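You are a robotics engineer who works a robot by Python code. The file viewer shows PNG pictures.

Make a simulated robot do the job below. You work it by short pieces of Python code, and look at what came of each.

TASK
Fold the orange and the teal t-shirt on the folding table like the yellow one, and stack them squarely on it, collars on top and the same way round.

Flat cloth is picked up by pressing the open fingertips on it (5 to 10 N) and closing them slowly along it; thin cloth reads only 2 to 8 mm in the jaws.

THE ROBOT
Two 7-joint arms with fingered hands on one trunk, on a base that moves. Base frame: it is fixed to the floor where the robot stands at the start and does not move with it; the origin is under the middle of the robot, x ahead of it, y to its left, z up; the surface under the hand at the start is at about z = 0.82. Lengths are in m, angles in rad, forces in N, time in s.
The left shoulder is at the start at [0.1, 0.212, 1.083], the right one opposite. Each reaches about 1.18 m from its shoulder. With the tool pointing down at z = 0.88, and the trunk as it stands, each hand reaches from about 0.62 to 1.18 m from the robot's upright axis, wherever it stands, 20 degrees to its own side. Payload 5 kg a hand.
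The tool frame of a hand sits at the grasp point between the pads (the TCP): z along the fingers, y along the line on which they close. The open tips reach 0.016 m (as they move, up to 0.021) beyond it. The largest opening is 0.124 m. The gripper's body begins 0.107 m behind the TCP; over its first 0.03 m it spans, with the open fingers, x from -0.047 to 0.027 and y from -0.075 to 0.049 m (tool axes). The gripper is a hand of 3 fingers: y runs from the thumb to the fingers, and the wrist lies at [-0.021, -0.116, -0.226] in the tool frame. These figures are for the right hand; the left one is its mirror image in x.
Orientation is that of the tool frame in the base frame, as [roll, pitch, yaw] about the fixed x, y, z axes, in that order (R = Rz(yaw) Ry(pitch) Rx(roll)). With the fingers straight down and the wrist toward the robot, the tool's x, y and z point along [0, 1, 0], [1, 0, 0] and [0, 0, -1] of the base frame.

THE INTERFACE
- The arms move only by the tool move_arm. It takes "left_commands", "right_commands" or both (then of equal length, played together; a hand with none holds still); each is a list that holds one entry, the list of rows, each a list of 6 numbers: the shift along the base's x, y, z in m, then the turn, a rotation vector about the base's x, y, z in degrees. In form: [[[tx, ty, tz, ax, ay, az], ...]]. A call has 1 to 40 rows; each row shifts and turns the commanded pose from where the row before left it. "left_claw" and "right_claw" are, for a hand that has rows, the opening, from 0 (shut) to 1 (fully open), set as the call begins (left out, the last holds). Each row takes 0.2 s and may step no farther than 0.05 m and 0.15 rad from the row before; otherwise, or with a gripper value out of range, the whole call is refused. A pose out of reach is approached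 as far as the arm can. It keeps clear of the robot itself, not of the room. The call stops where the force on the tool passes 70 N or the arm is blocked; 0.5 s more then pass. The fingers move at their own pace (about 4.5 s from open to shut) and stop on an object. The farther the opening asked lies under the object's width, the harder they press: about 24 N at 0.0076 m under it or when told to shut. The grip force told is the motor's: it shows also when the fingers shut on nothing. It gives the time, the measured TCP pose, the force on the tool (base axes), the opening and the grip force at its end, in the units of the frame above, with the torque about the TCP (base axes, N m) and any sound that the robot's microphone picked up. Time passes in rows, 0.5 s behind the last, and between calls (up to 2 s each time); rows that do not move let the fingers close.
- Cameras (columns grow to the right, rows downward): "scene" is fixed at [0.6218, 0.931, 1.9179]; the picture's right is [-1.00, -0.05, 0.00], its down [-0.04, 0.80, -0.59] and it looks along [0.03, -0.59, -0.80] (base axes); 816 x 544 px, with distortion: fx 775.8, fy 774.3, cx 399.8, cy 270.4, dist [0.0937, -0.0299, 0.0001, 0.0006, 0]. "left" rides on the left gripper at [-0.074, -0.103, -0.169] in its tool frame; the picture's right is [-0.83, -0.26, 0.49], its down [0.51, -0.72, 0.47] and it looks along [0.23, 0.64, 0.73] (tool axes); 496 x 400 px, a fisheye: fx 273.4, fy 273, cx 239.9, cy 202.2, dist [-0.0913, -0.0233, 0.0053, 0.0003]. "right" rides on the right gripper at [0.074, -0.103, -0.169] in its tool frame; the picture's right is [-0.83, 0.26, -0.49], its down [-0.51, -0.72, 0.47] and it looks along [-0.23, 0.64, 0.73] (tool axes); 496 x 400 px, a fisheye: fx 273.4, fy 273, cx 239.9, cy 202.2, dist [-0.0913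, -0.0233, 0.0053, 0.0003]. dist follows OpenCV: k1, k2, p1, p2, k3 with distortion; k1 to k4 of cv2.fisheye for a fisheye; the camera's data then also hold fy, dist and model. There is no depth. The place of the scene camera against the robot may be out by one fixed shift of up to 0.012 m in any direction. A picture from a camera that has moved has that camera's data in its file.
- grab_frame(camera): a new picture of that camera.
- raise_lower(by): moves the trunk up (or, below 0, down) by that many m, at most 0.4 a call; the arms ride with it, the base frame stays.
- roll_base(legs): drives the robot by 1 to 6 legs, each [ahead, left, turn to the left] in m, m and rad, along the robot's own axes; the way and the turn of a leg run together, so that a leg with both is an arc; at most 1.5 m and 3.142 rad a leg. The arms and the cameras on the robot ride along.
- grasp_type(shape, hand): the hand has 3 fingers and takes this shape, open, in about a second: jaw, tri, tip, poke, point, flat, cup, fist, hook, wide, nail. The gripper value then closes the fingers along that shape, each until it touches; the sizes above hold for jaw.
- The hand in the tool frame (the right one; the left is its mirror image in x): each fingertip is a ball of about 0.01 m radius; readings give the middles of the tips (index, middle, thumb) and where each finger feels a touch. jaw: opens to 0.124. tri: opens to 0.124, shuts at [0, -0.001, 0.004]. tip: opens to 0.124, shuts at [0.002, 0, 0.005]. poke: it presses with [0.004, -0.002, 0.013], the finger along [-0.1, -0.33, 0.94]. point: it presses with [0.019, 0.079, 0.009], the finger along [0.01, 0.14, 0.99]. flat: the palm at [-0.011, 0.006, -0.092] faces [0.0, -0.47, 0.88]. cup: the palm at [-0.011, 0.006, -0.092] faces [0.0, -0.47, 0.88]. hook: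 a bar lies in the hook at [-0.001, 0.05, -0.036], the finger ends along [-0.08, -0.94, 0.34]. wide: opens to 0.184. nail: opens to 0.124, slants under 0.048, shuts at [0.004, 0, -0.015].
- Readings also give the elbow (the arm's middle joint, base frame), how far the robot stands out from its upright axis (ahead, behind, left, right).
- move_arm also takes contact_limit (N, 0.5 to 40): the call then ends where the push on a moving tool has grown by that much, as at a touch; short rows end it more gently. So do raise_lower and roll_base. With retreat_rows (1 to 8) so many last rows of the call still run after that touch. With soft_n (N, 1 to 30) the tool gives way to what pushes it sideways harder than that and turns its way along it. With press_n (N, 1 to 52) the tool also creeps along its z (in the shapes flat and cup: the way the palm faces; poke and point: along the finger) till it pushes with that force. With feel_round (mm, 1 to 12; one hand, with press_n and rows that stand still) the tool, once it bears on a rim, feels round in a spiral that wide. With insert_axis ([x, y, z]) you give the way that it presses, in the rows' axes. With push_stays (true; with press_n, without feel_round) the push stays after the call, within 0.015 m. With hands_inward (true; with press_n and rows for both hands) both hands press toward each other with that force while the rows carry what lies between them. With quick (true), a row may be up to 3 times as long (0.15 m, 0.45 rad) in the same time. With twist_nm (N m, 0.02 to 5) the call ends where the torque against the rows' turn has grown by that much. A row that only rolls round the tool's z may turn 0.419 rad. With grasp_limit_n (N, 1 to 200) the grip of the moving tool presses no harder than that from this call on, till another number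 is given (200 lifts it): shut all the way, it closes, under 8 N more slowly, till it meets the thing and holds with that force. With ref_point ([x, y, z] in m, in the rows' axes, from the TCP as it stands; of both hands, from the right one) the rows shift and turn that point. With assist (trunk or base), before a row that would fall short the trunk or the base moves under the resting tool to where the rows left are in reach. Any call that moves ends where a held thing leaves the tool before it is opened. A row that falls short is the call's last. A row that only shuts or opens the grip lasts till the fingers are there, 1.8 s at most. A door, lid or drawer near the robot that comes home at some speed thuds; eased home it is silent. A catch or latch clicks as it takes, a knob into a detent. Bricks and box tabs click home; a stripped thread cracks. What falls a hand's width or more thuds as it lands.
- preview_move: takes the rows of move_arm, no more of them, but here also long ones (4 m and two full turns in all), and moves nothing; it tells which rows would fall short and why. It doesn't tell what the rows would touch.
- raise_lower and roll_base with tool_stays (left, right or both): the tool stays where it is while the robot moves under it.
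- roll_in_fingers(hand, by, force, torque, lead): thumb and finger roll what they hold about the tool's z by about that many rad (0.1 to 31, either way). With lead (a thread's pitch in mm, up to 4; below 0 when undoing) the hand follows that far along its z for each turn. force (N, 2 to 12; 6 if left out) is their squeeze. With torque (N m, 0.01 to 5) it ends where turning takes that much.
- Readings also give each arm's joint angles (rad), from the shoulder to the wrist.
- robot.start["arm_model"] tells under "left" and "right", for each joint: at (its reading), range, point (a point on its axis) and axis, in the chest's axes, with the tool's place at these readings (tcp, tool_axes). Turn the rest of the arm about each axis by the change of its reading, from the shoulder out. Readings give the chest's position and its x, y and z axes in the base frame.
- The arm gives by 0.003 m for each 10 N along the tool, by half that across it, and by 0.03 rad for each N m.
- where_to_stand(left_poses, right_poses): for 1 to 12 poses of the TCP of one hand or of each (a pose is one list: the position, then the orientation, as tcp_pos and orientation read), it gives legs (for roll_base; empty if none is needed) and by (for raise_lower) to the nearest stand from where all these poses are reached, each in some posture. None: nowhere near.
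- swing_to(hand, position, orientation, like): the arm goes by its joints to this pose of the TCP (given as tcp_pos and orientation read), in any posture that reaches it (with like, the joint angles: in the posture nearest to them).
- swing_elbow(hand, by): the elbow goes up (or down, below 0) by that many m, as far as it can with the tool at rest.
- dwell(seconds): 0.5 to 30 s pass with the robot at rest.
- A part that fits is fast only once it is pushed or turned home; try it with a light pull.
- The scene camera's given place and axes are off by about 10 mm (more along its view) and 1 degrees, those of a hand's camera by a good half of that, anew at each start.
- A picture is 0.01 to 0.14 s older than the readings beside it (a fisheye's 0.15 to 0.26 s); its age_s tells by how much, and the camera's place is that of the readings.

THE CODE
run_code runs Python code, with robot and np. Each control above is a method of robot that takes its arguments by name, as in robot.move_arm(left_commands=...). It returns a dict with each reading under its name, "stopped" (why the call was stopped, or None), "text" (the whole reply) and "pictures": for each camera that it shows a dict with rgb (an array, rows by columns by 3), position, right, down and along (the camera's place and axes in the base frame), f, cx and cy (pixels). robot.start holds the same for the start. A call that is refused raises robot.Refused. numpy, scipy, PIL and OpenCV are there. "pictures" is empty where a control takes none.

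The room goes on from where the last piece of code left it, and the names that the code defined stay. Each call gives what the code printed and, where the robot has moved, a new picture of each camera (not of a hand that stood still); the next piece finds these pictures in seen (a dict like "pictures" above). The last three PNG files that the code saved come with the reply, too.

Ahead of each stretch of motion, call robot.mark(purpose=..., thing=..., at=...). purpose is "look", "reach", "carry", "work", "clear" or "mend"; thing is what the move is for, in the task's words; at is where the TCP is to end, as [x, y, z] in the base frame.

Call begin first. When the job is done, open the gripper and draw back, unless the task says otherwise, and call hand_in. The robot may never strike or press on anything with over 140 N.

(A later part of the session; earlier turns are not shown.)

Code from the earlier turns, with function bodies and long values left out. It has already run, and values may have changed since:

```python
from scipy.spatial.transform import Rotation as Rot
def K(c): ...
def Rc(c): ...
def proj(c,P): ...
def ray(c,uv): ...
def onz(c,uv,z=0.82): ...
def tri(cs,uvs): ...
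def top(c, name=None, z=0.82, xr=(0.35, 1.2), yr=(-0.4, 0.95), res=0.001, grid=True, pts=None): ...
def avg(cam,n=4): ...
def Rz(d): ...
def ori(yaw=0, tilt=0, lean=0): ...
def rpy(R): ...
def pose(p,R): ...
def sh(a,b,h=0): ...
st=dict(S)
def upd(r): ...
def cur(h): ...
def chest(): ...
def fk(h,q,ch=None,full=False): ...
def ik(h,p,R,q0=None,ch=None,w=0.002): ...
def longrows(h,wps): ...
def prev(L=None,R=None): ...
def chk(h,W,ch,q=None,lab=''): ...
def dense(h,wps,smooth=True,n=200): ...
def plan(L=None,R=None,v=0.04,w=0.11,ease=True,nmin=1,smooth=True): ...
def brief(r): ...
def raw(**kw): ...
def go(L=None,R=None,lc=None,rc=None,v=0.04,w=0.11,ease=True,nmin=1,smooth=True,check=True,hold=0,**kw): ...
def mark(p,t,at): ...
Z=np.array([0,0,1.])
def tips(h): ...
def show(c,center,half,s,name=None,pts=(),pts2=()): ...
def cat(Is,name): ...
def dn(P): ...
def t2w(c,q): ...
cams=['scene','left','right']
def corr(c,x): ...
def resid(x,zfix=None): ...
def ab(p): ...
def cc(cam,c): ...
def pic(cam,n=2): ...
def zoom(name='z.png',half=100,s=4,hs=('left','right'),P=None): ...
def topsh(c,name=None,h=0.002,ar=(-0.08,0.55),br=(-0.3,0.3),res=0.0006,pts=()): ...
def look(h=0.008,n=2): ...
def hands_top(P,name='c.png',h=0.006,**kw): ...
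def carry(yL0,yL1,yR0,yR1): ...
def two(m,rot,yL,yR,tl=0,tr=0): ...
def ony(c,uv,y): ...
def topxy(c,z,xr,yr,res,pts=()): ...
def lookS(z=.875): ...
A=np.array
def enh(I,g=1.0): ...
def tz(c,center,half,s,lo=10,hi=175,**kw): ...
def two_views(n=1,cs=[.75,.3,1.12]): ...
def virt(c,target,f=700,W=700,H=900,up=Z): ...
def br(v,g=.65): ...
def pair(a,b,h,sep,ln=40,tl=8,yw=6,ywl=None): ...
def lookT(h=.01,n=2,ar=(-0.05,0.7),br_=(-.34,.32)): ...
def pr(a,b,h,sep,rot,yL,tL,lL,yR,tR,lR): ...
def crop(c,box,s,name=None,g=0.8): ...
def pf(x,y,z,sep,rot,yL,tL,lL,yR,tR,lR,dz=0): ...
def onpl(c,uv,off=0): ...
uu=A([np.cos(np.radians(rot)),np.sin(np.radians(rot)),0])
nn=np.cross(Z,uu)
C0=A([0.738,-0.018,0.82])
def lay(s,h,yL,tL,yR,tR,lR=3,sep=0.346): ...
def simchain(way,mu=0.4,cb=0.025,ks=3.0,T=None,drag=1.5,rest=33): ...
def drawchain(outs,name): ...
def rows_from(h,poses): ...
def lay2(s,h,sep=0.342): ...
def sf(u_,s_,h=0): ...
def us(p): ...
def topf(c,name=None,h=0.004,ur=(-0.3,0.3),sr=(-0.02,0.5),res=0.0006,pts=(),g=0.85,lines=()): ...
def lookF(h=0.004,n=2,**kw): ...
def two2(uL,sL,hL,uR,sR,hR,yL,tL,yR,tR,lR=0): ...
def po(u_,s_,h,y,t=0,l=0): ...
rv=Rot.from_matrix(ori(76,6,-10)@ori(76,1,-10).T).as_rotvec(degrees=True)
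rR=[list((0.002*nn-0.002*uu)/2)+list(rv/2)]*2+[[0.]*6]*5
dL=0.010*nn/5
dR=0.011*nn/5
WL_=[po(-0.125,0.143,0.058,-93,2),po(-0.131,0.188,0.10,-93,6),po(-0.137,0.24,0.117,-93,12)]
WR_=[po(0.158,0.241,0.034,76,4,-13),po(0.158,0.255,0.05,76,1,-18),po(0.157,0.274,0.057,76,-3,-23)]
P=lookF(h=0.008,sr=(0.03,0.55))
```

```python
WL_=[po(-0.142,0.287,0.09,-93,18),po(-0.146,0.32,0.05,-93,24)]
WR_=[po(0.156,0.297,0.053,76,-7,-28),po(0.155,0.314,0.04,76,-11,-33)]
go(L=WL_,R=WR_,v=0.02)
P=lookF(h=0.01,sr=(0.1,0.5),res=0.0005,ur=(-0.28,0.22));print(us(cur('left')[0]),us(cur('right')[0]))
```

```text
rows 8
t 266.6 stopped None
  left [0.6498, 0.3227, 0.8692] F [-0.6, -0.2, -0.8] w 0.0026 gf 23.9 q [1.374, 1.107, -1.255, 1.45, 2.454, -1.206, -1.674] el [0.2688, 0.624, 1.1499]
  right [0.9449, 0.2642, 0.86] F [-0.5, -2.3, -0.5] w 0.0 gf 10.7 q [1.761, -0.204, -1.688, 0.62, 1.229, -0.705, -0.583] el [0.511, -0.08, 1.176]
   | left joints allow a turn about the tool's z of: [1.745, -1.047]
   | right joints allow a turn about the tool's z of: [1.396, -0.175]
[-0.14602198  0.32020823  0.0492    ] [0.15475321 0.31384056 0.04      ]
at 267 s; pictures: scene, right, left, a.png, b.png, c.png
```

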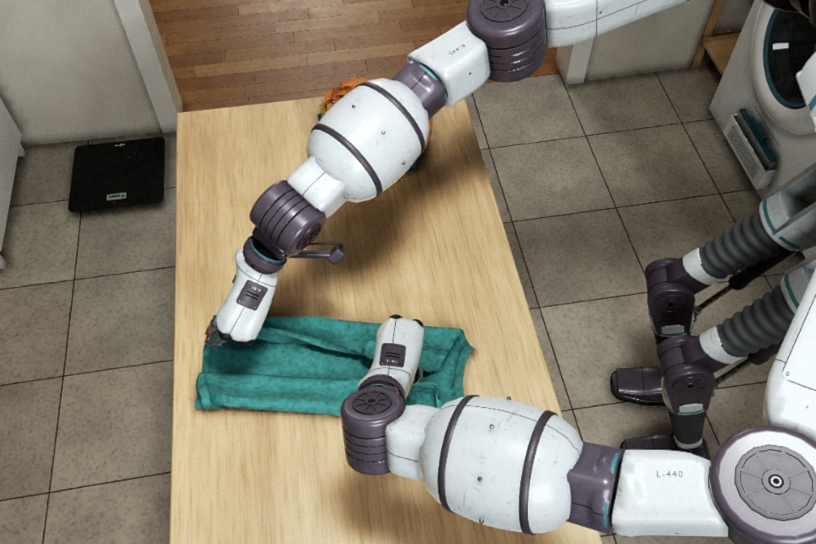

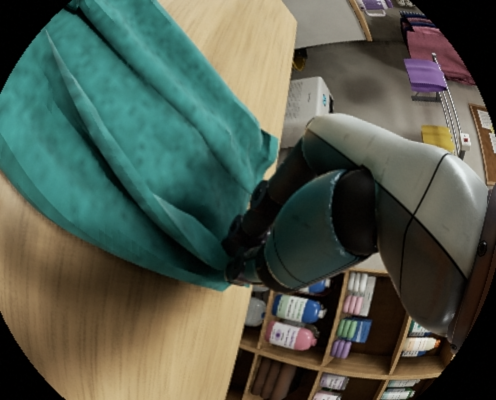

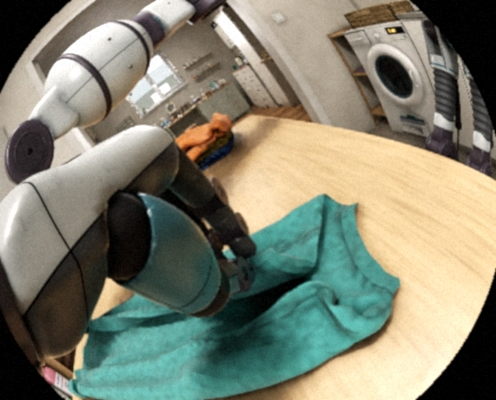

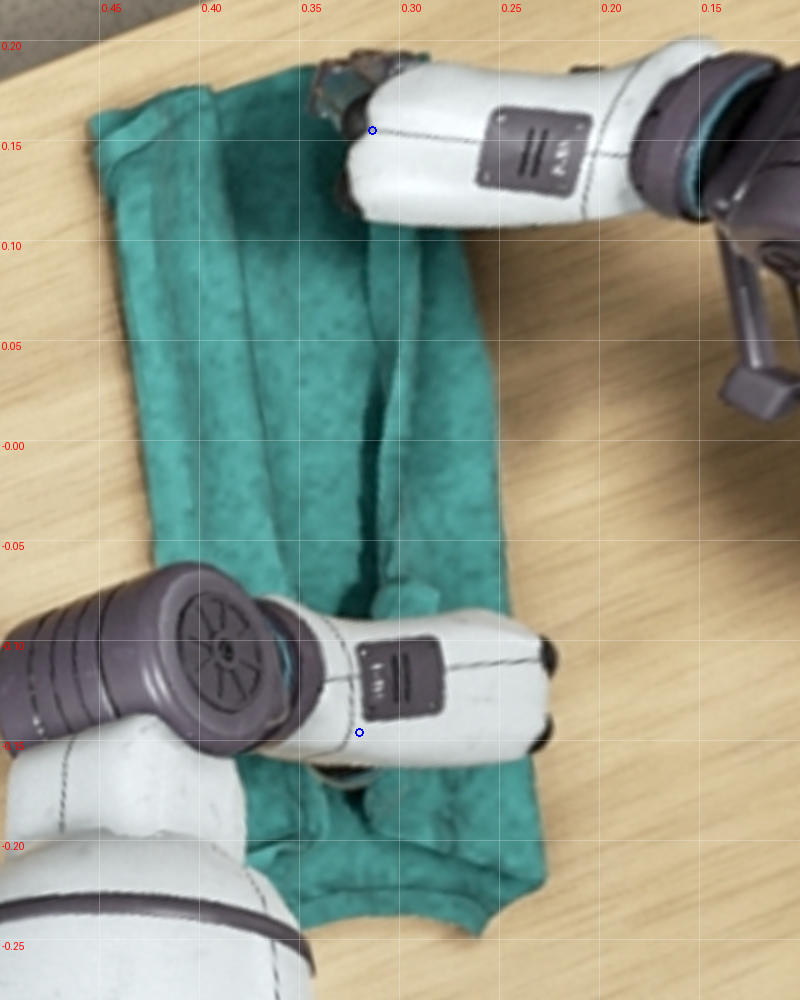

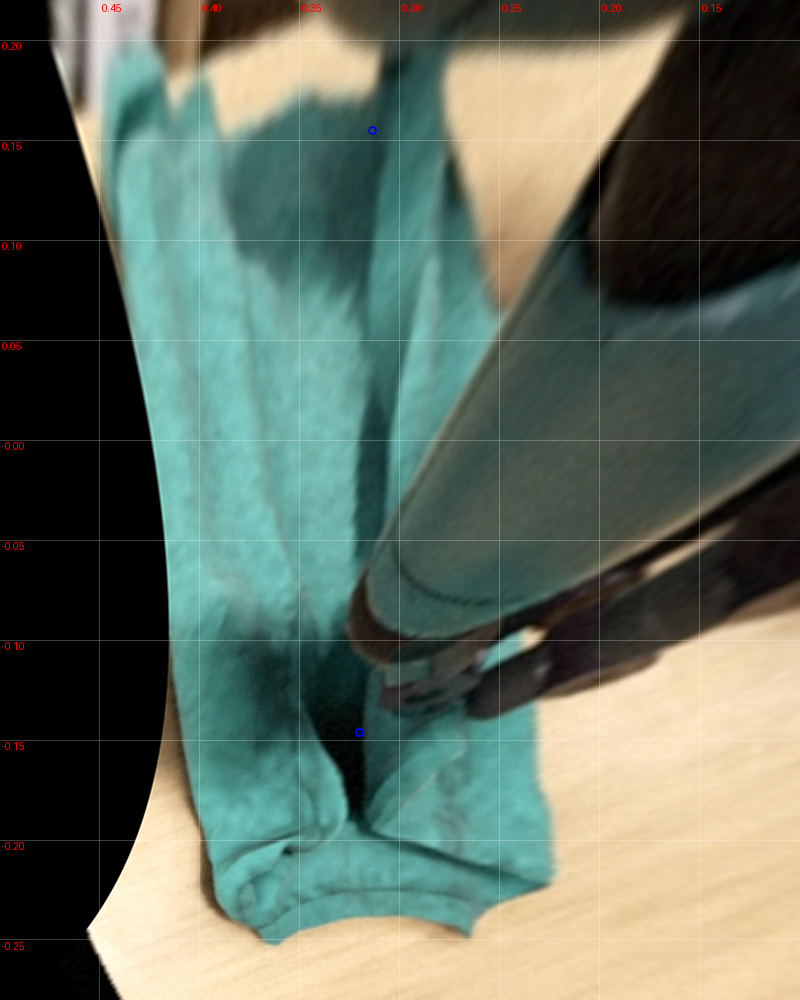

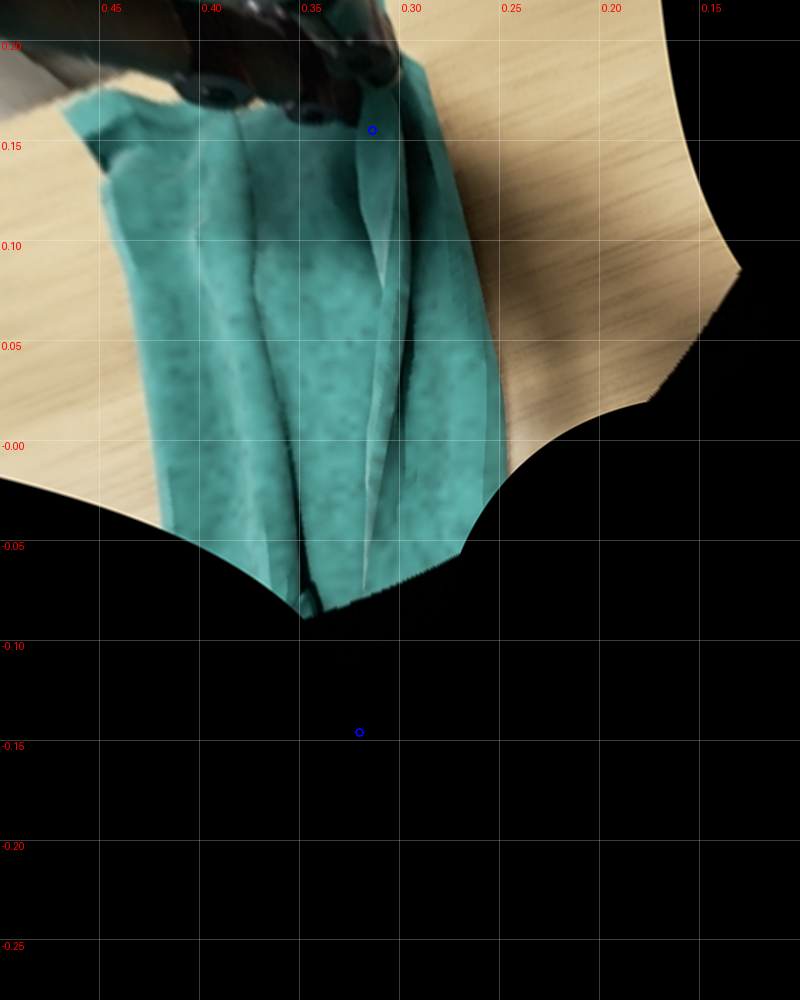

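```python
go(L=[po(-0.147,0.336,0.035,-93,24)],R=[po(0.155,0.326,0.031,76,-10,-33)],v=0.008,nmin=3)
mark('clear','teal t-shirt (let go of the second side)',sf(-0.15,0.385,0.07))
go(L=[po(-0.149,0.352,0.034,-93,8)],R=[po(0.154,0.338,0.029,76,4,-30)],lc=0.27,rc=0.27,v=0.004,w=0.06,nmin=6,ease=False)
go(L=[po(-0.152,0.385,0.038,-93,2),po(-0.17,0.41,0.085,-93,0)],R=[po(0.150,0.37,0.03,76,8,-30),po(0.13,0.38,0.08,76,8,-28)],v=0.018)
P=lookF(h=0.012,sr=(0.1,0.5),res=0.0005,ur=(-0.28,0.22));print(us(cur('left')[0]),us(cur('right')[0]))
```

```text
rows 5
t 268.1 stopped None
  left [0.6513, 0.3383, 0.8557] F [-0.8, -0.1, -0.4] w 0.0026 gf 24.1 q [1.351, 1.098, -1.243, 1.401, 2.466, -1.234, -1.717] el [0.2688, 0.6219, 1.1439]
  right [0.9477, 0.2762, 0.8508] F [-0.6, -2.2, -0.6] w 0.0 gf 10.9 q [1.737, -0.241, -1.667, 0.548, 1.243, -0.67, -0.623] el [0.503, -0.0631, 1.1668]
   | left joints allow a turn about the tool's z of: [1.745, -1.047]
   | right joints allow a turn about the tool's z of: [0.0, 0.0]
rows 6
t 270.3 stopped None
  left [0.6527, 0.3539, 0.8541] F [-0.4, 0.0, 0.1] w 0.0328 gf 0.1 q [1.473, 1.126, -1.34, 1.515, 2.185, -1.164, -1.506] el [0.2731, 0.6289, 1.1729]
  right [0.9483, 0.2878, 0.8485] F [0.1, -1.9, -0.6] w 0.0341 gf 0.0 q [1.682, -0.141, -1.574, 0.663, 1.281, -0.506, -0.614] el [0.5091, -0.109, 1.1441]
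   | left joints allow a turn about the tool's z of: [1.92, -1.047]
   | right joints allow a turn about the tool's z of: [0.0, 0.0]
rows 8
t 272.2 stopped None
  left [0.6414, 0.4155, 0.9042] F [-0.1, 0.0, -0.2] w 0.0328 gf 0.1 q [1.562, 1.21, -1.347, 1.567, 2.073, -1.258, -1.426] el [0.249, 0.6471, 1.2083]
  right [0.9323, 0.3338, 0.9002] F [0.2, -1.9, -0.9] w 0.0341 gf 0.1 q [1.712, -0.155, -1.532, 0.728, 1.229, -0.522, -0.499] el [0.512, -0.102, 1.161]
   | left joints allow a turn about the tool's z of: [1.92, -3.84]
   | right joints allow a turn about the tool's z of: [0.0, 0.0]
[-0.17040891  0.41013975  0.0842    ] [0.13025872 0.38019521 0.0802    ]
at 272 s; pictures: scene, right, left, a.png, b.png, c.png
```

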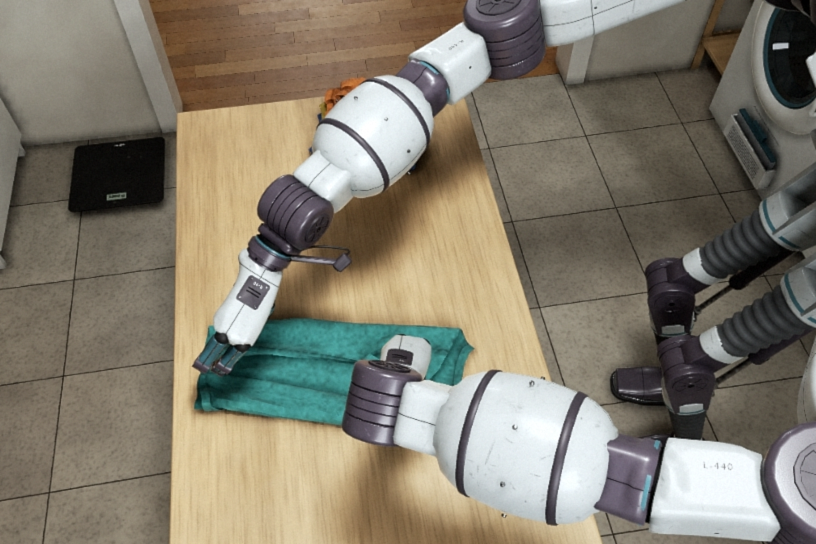

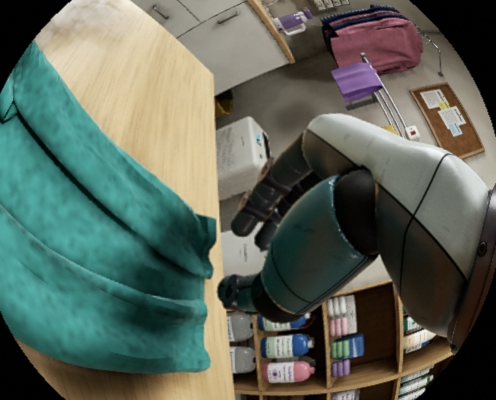

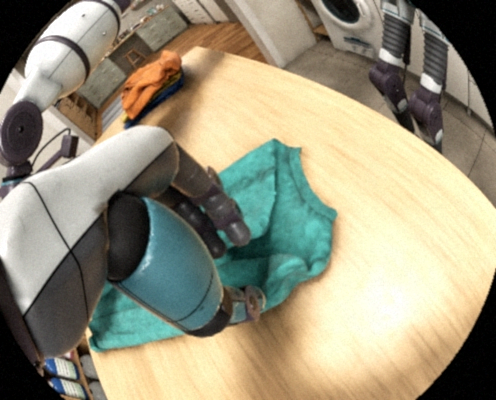

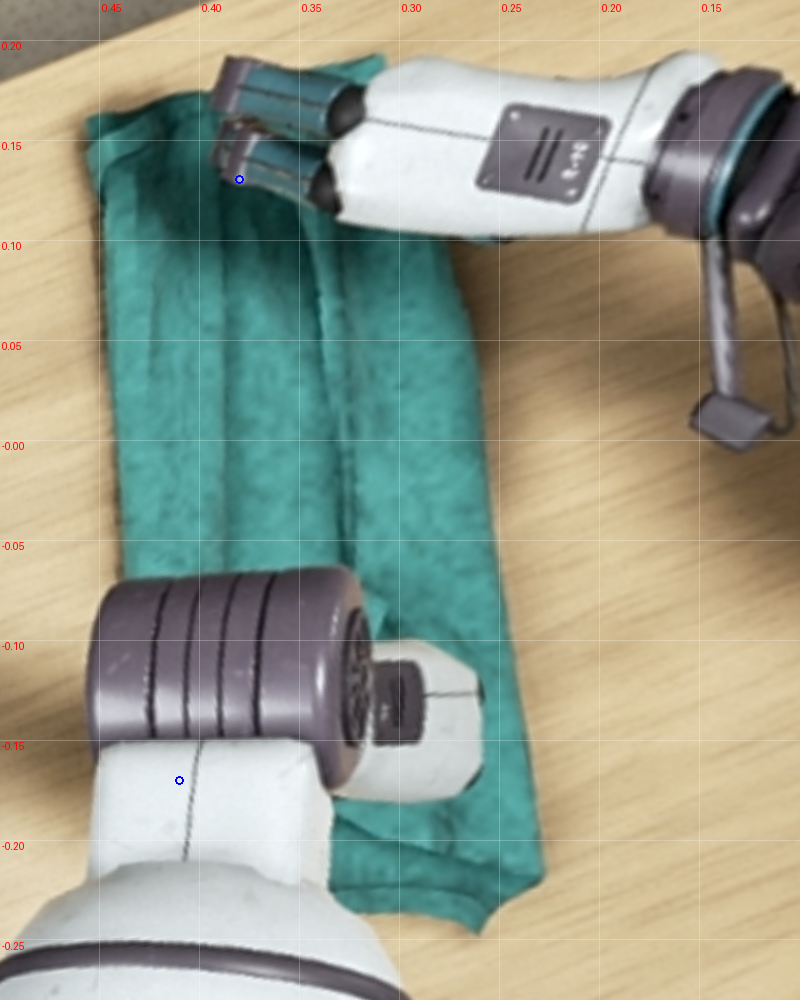

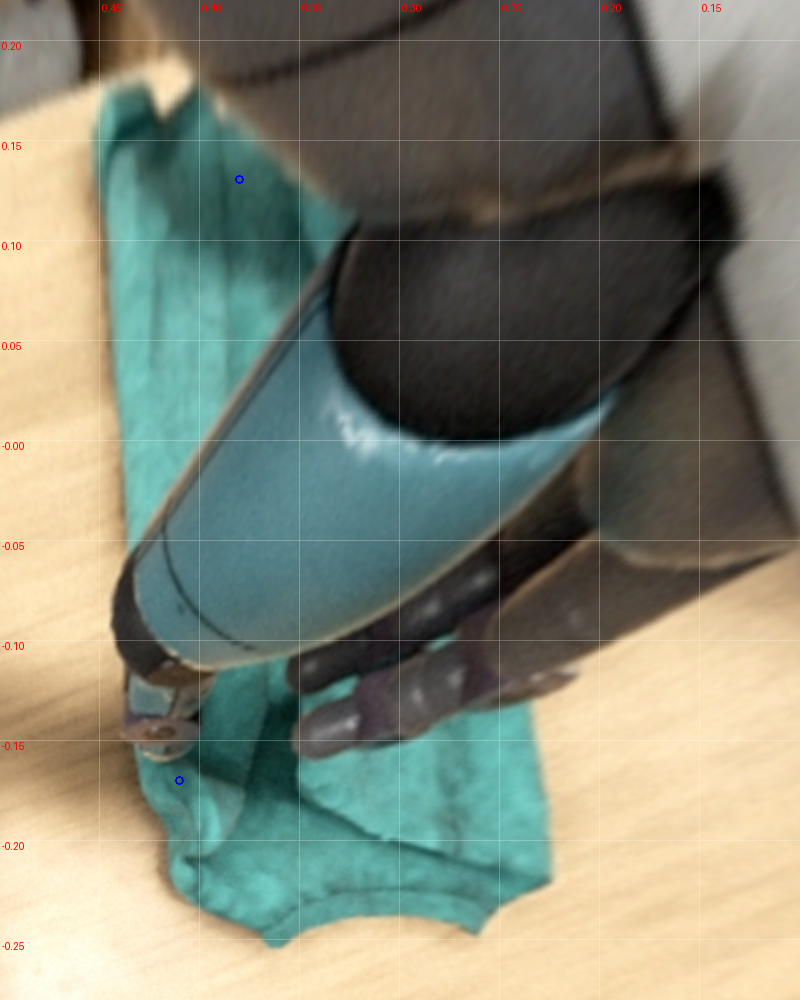

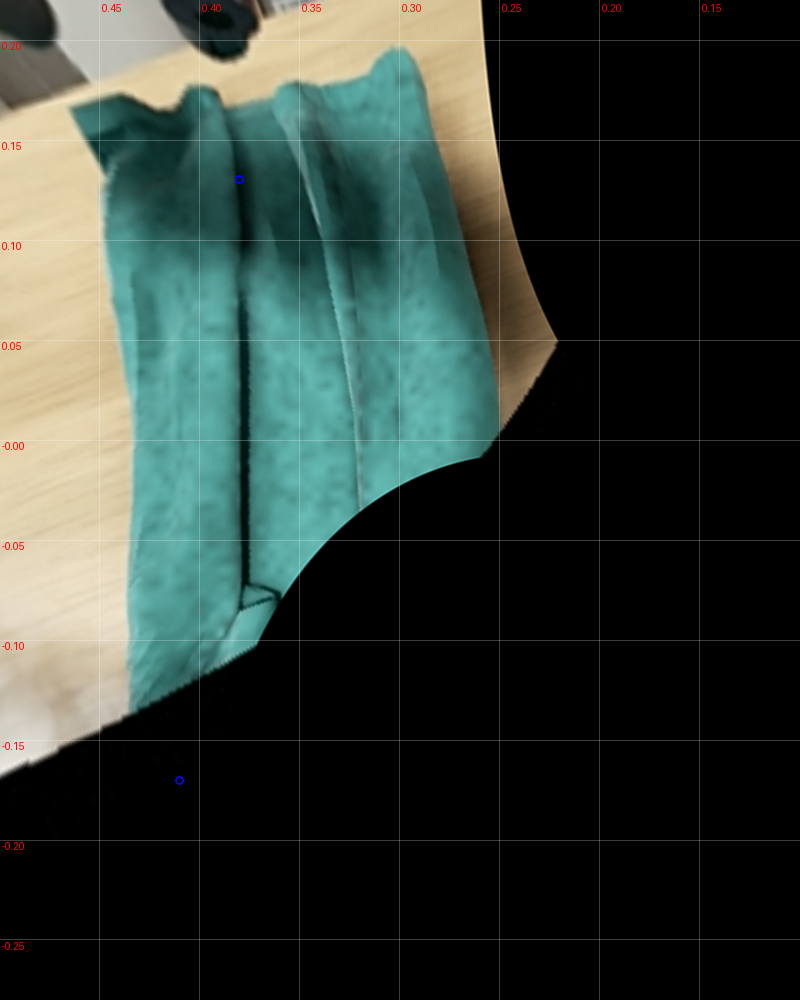

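```python
mark('reach','teal t-shirt shoulders',sf(-0.19,0.25,0.03))
go(L=[po(-0.175,0.44,0.095,-93,0),po(-0.175,0.475,0.10,-93,0)],R=[po(0.03,0.31,0.13,80,5,-15),po(-0.10,0.22,0.12,86,0,0)],v=0.04)
P=lookF(h=0.012,sr=(0.15,0.52),res=0.0005,ur=(-0.28,0.22));print(us(cur('left')[0]),us(cur('right')[0]))
```

```text
rows 10
t 274.7 stopped None
  left [0.6484, 0.48, 0.9202] F [0.0, -0.3, -0.1] w 0.0328 gf 0.1 q [1.573, 1.23, -1.316, 1.45, 2.107, -1.361, -1.527] el [0.242, 0.651, 1.2129]
  right [0.6771, 0.2162, 0.9392] F [0.3, 0.1, -0.2] w 0.0341 gf 0.1 q [1.745, 0.279, -1.503, 1.541, 1.527, -0.942, -0.304] el [0.5192, -0.3099, 1.174]
   | left joints allow a turn about the tool's z of: [1.745, -4.014]
   | right joints allow a turn about the tool's z of: [3.142, -2.618]
[-0.17471557  0.47487538  0.1002    ] [-0.1006432  0.2200668  0.1192   ]
at 275 s; pictures: scene, right, left, a.png, b.png, c.png
```

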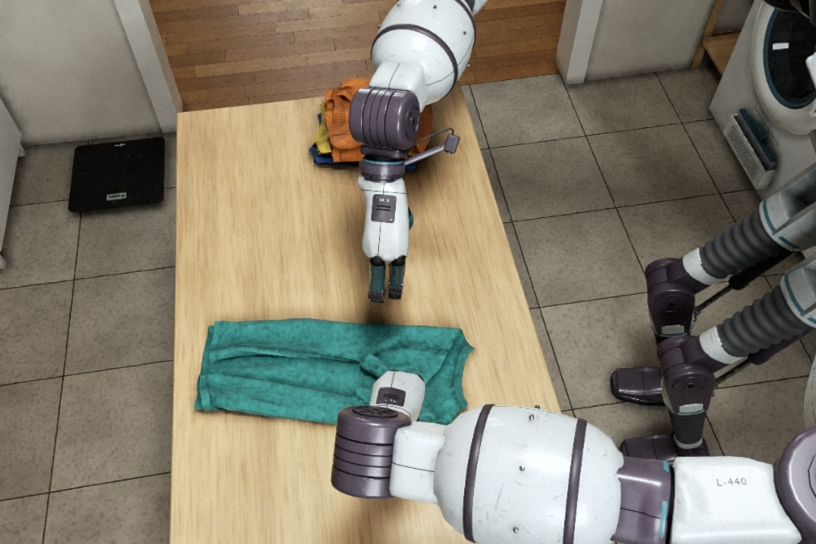

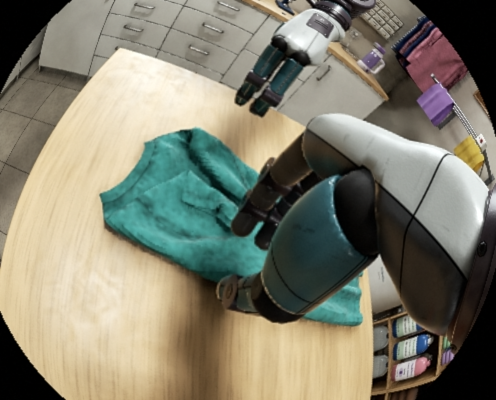

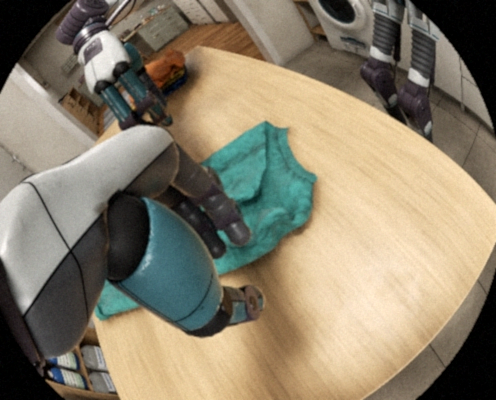

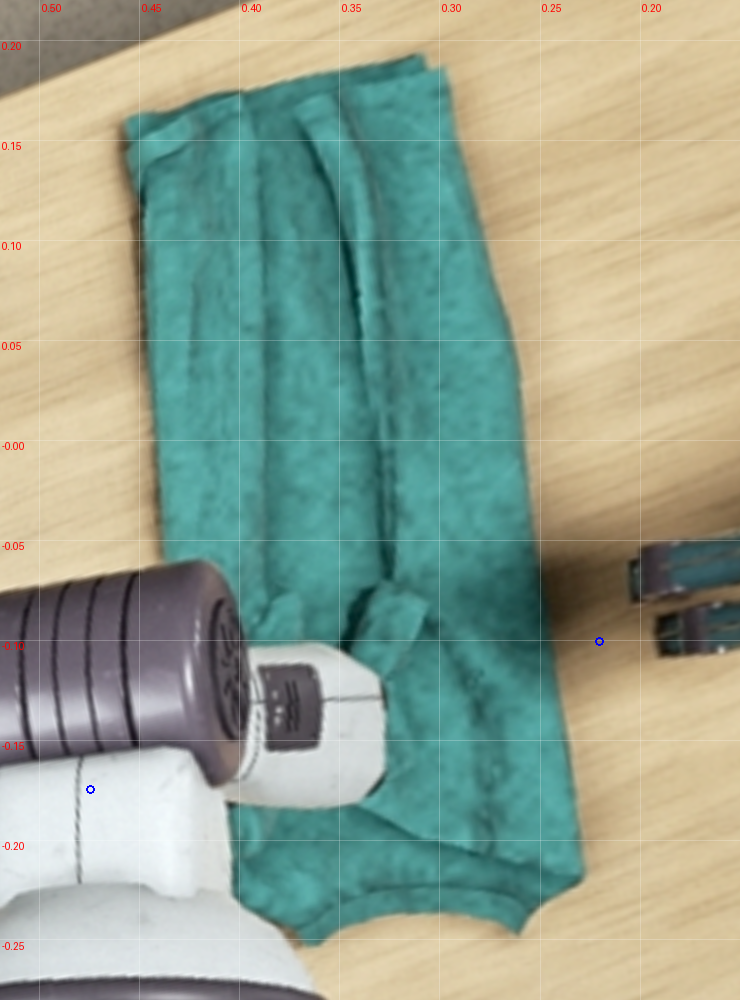

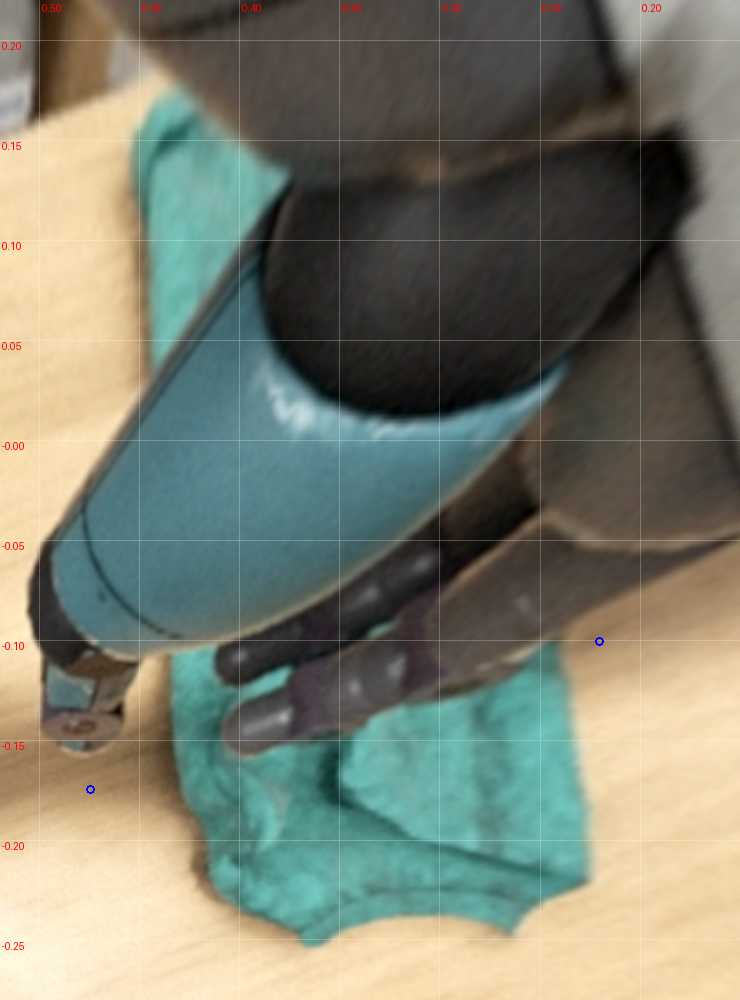

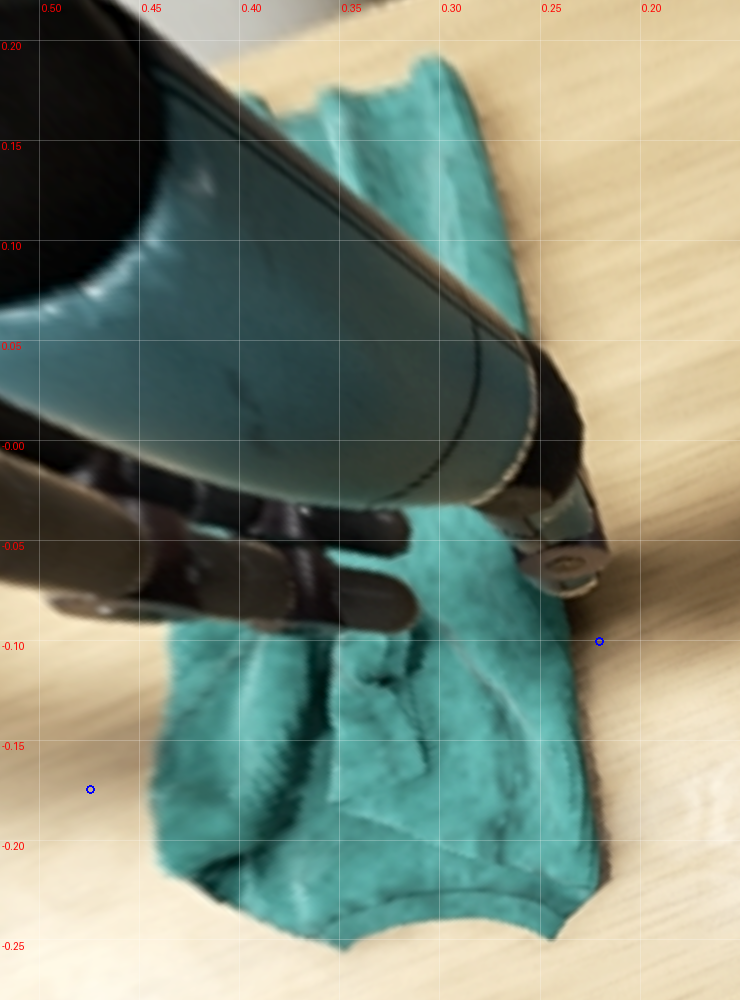

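```python
mark('mend','teal t-shirt (stroke the first flap back in)',sf(-0.147,0.41,0.033))
go(L=[po(-0.152,0.468,0.05,-93,0),po(-0.149,0.452,0.034,-93,0),po(-0.146,0.425,0.031,-93,0),po(-0.144,0.405,0.031,-93,0)],v=0.016)
P=lookF(h=0.012,sr=(0.15,0.52),res=0.0005,ur=(-0.28,0.22));print(us(cur('left')[0]),us(cur('right')[0]))
```

```text
rows 10
t 277.0 stopped None
  left [0.6663, 0.4059, 0.8508] F [-0.1, 0.0, -0.1] w 0.0328 gf 0.1 q [1.527, 1.129, -1.374, 1.468, 2.065, -1.21, -1.484] el [0.2769, 0.6288, 1.1841]
  right [0.6773, 0.2164, 0.9392] F [0.5, 0.2, -0.2] w 0.0341 gf 0.1 q [1.745, 0.279, -1.501, 1.539, 1.529, -0.944, -0.305] el [0.5189, -0.3089, 1.174]
   | left joints allow a turn about the tool's z of: [1.92, -3.142]
[-0.14422018  0.40500943  0.0308    ] [-0.10048096  0.22029849  0.1192    ]
at 277 s; pictures: scene, left, a.png, b.png, c.png
```

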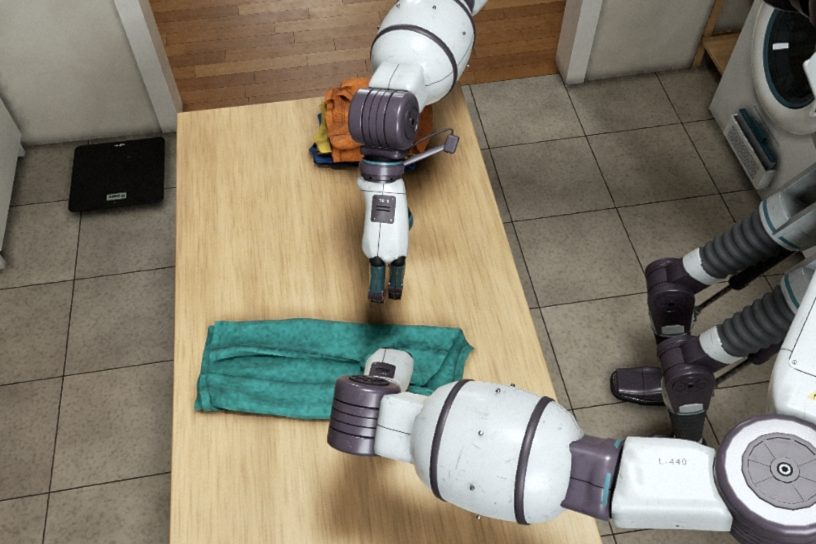

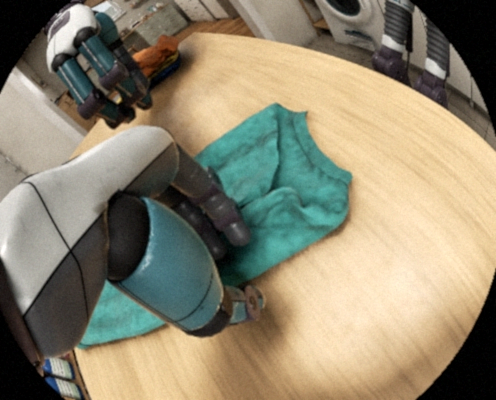

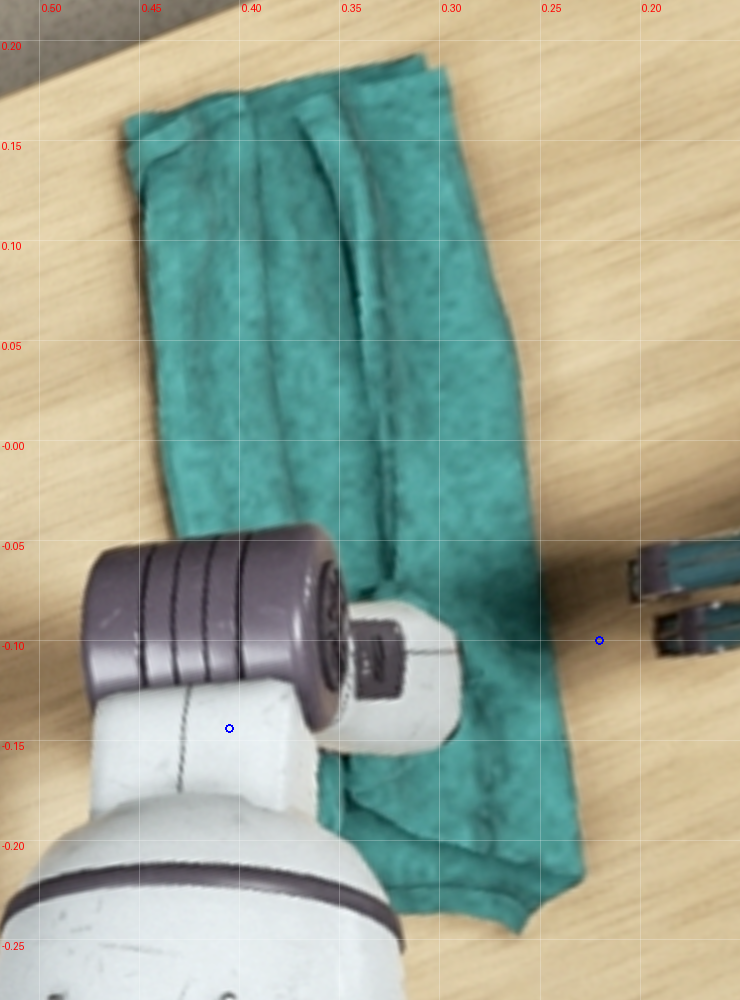

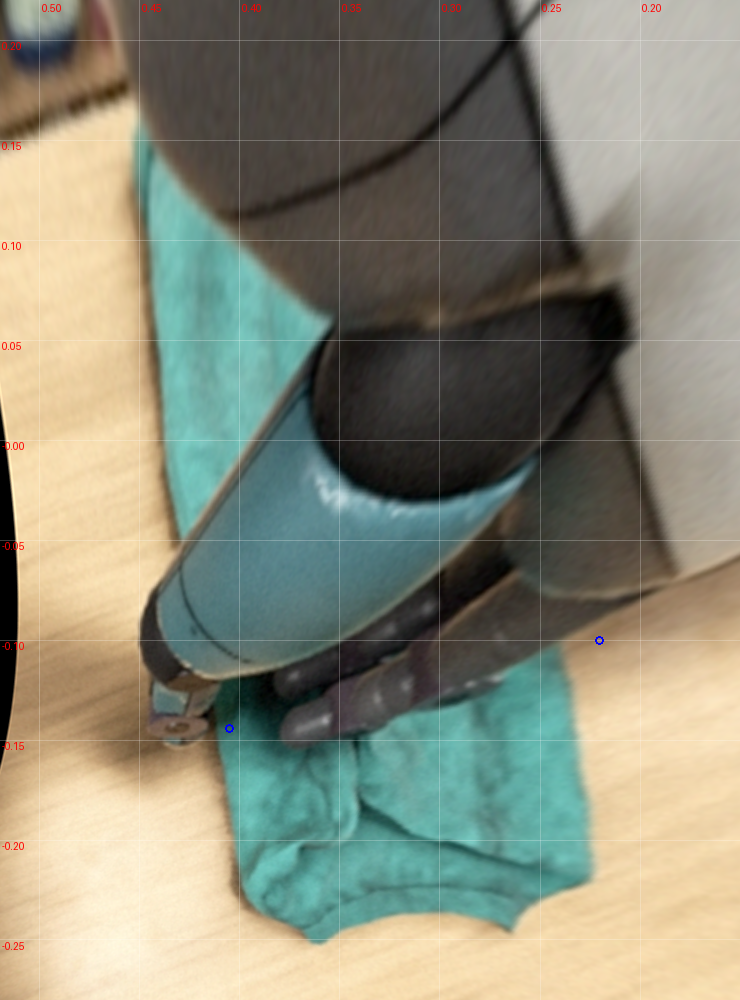

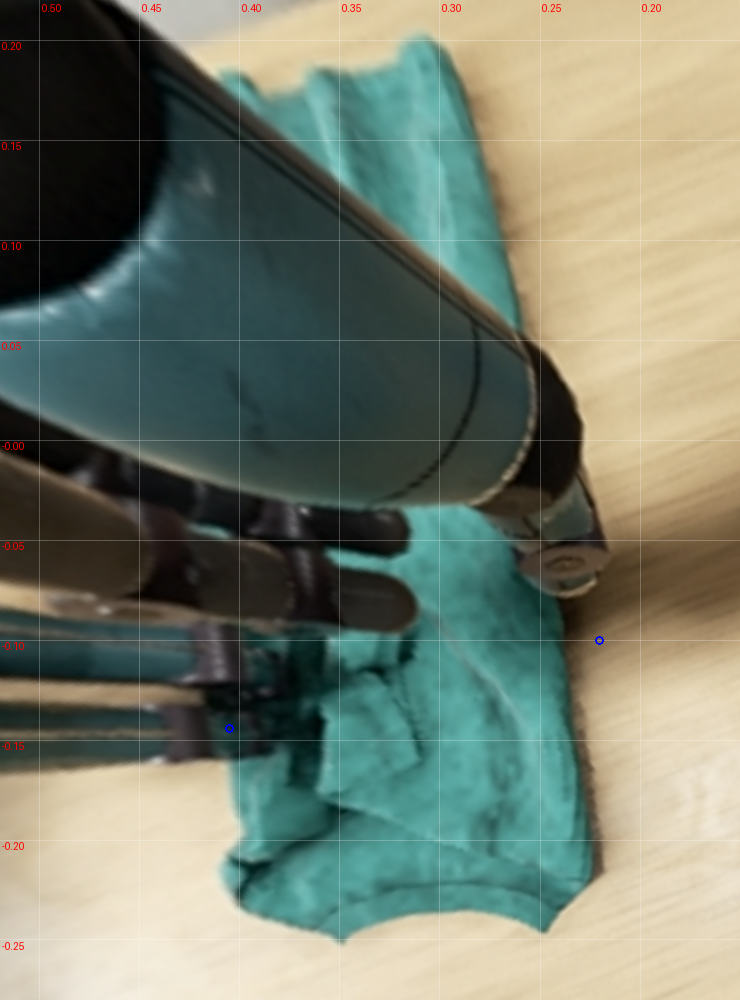

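```python
F0=sf(-0.2485,0.308);ra=-0.6
el=A([np.cos(np.radians(ra)),np.sin(np.radians(ra)),0]);ew=np.cross(Z,el)
def lw(l,w,h=0): return F0+l*el+w*ew+h*Z
def tolw(p): d=np.ravel(p)-F0;return np.round([d@el,d@ew,d[2]],4)
def opp(l,h,w=0.061,tl=6,ln=0,dl=0.006,wc=0,lnL=None,yw=90):
    return (lw(l+dl,wc+w,h),ori(ra-yw,tl,ln if lnL is None else lnL)),(lw(l-dl,wc-w,h),ori(ra+yw,tl,-ln))
print(F0)
HF=[opp(0.045,0.016),opp(0.06,0.06),opp(0.11,0.115,ln=0),opp(0.19,0.145,ln=2),opp(0.28,0.13,ln=8),opp(0.35,0.088,ln=13),opp(0.383,0.05,ln=17)]
qL=st['left_joint angles'];qR=st['right_joint angles']
for l,r in HF:
    qL,e1=ik('left',*l,q0=qL);qR,e2=ik('right',*r,q0=qR)
    print(np.round(l[0],3),np.round(qL,2),round(e1,3),'|',np.round(r[0],3),np.round(qR,2),round(e2,3))
prev([opp(0.06,0.06,w=0.075)[0]]+[w[0] for w in HF],[opp(0.06,0.06,w=0.075)[1]]+[w[1] for w in HF])
```

```text
[0.54675891 0.32847236 0.82      ]
[0.598 0.389 0.836] [ 1.43  1.25 -1.37  1.63  2.18 -1.08 -1.51] 0.0 | [0.585 0.267 0.836] [ 1.57  0.26 -1.57  1.64  1.34 -0.76 -0.24] 0.0
[0.613 0.389 0.88 ] [ 1.49  1.25 -1.35  1.64  2.17 -1.14 -1.46] 0.0 | [0.6   0.267 0.88 ] [ 1.63  0.26 -1.53  1.64  1.39 -0.8  -0.25] 0.0
[0.663 0.388 0.935] [ 1.59  1.18 -1.32  1.54  2.17 -1.25 -1.41] 0.0 | [0.65  0.266 0.935] [ 1.68  0.23 -1.47  1.55  1.52 -0.88 -0.35] 0.0
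[0.743 0.387 0.965] [ 1.67  1.04 -1.31  1.32  2.16 -1.33 -1.44] 0.0 | [0.73  0.266 0.965] [ 1.72  0.17 -1.4   1.34  1.62 -0.94 -0.53] 0.0
[0.833 0.386 0.95 ] [ 1.69  0.87 -1.3   1.04  2.13 -1.32 -1.59] 0.0 | [0.82  0.265 0.95 ] [ 1.72  0.08 -1.37  1.07  1.64 -0.92 -0.77] 0.0
[0.903 0.386 0.908] [ 1.68  0.69 -1.28  0.72  2.13 -1.32 -1.79] 0.0 | [0.89  0.264 0.908] [ 1.69 -0.04 -1.33  0.76  1.67 -0.88 -1.03] 0.0
[0.936 0.385 0.87 ] [ 1.67  0.57 -1.26  0.49  2.14 -1.3  -1.96] 0.0 | [0.923 0.264 0.87 ] [ 1.66 -0.13 -1.29  0.55  1.69 -0.83 -1.23] 0.0
every row is in reach
left fingertips at the last pose, as now bent (base frame): [[0.929, 0.358, 0.865], [0.953, 0.358, 0.873], [0.938, 0.413, 0.863]]
right fingertips at the last pose, as now bent (base frame): [[0.917, 0.291, 0.867], [0.94, 0.29, 0.874], [0.924, 0.236, 0.865]]
at 277 s; pictures: scene
```

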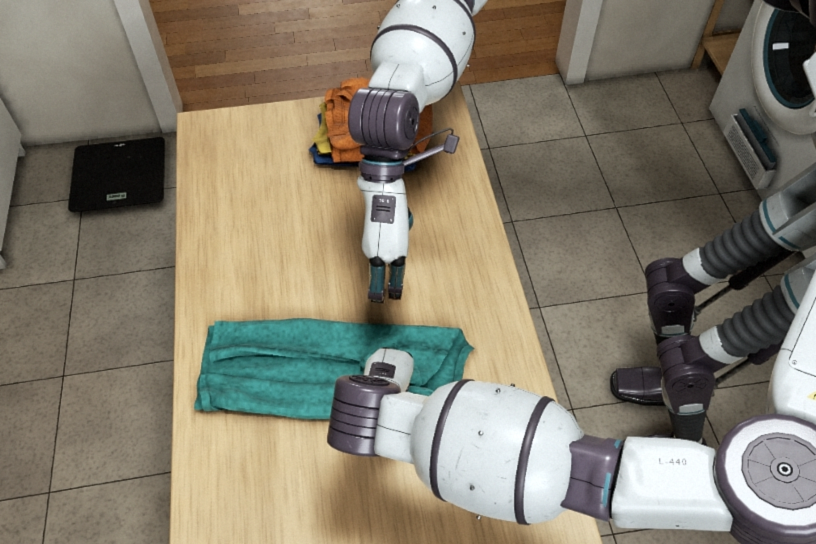

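```python
mark('reach','teal t-shirt shoulder corners',lw(0.052,0.067,0.016))
La=[(lw(0.10,0.075,0.058),ori(-92,2)),(lw(0.06,0.07,0.06),ori(-91,5)),(lw(0.053,0.068,0.04),ori(ra-90,6))]
Ra=[(lw(0.10,-0.09,0.10),ori(87,2)),(lw(0.045,-0.072,0.06),ori(89,5)),(lw(0.038,-0.068,0.034),ori(ra+90,6))]
go(L=La,R=Ra,lc=0.2,rc=0.2,v=0.025)
def topl(c,name=None,h=0.01,lr=(-0.03,0.46),wr=(-0.15,0.15),res=0.0005,pts=(),g=0.8):
    global C0,uu,nn
    sv=(C0,uu,nn);C0,uu,nn=F0,el,ew
    try: return topf(c,name,h=h,ur=lr,sr=wr,res=res,pts=pts,g=g)
    finally: C0,uu,nn=sv
P={k:pic(k,2) for k in cams}
tp=[np.r_[p[:2],0.828] for h in('left','right') for p in tips(h)];print([tolw(p) for h in('left','right') for p in tips(h)])
cat([topl(P[k],h=0.008,lr=(-0.03,0.14),wr=(-0.13,0.13),res=0.0003,pts=tp) for k in ('left','right')],'a.png')
```

```text
rows 8
t 279.2 stopped None
  left [0.6005, 0.3956, 0.8602] F [-0.1, 0.0, -0.1] w 0.0231 gf 0.0 q [1.44, 1.265, -1.339, 1.639, 2.173, -1.127, -1.497] el [0.2171, 0.6581, 1.197]
  right [0.5837, 0.2595, 0.8549] F [0.4, 0.5, 0.2] w 0.026 gf 0.0 q [1.614, 0.276, -1.585, 1.672, 1.354, -0.756, -0.209] el [0.5001, -0.308, 1.1131]
   | left joints allow a turn about the tool's z of: [2.094, -1.047]
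   | right joints allow a turn about the tool's z of: [2.094, -2.793]
[array([0.0444, 0.0472, 0.0376]), array([0.0687, 0.0452, 0.0375]), array([0.0534, 0.0908, 0.0351]), array([ 0.0302, -0.0454,  0.032 ]), array([ 0.0537, -0.0465,  0.0323]), array([ 0.038 , -0.0914,  0.0295])]
at 279 s; pictures: scene, right, left, a.png
```

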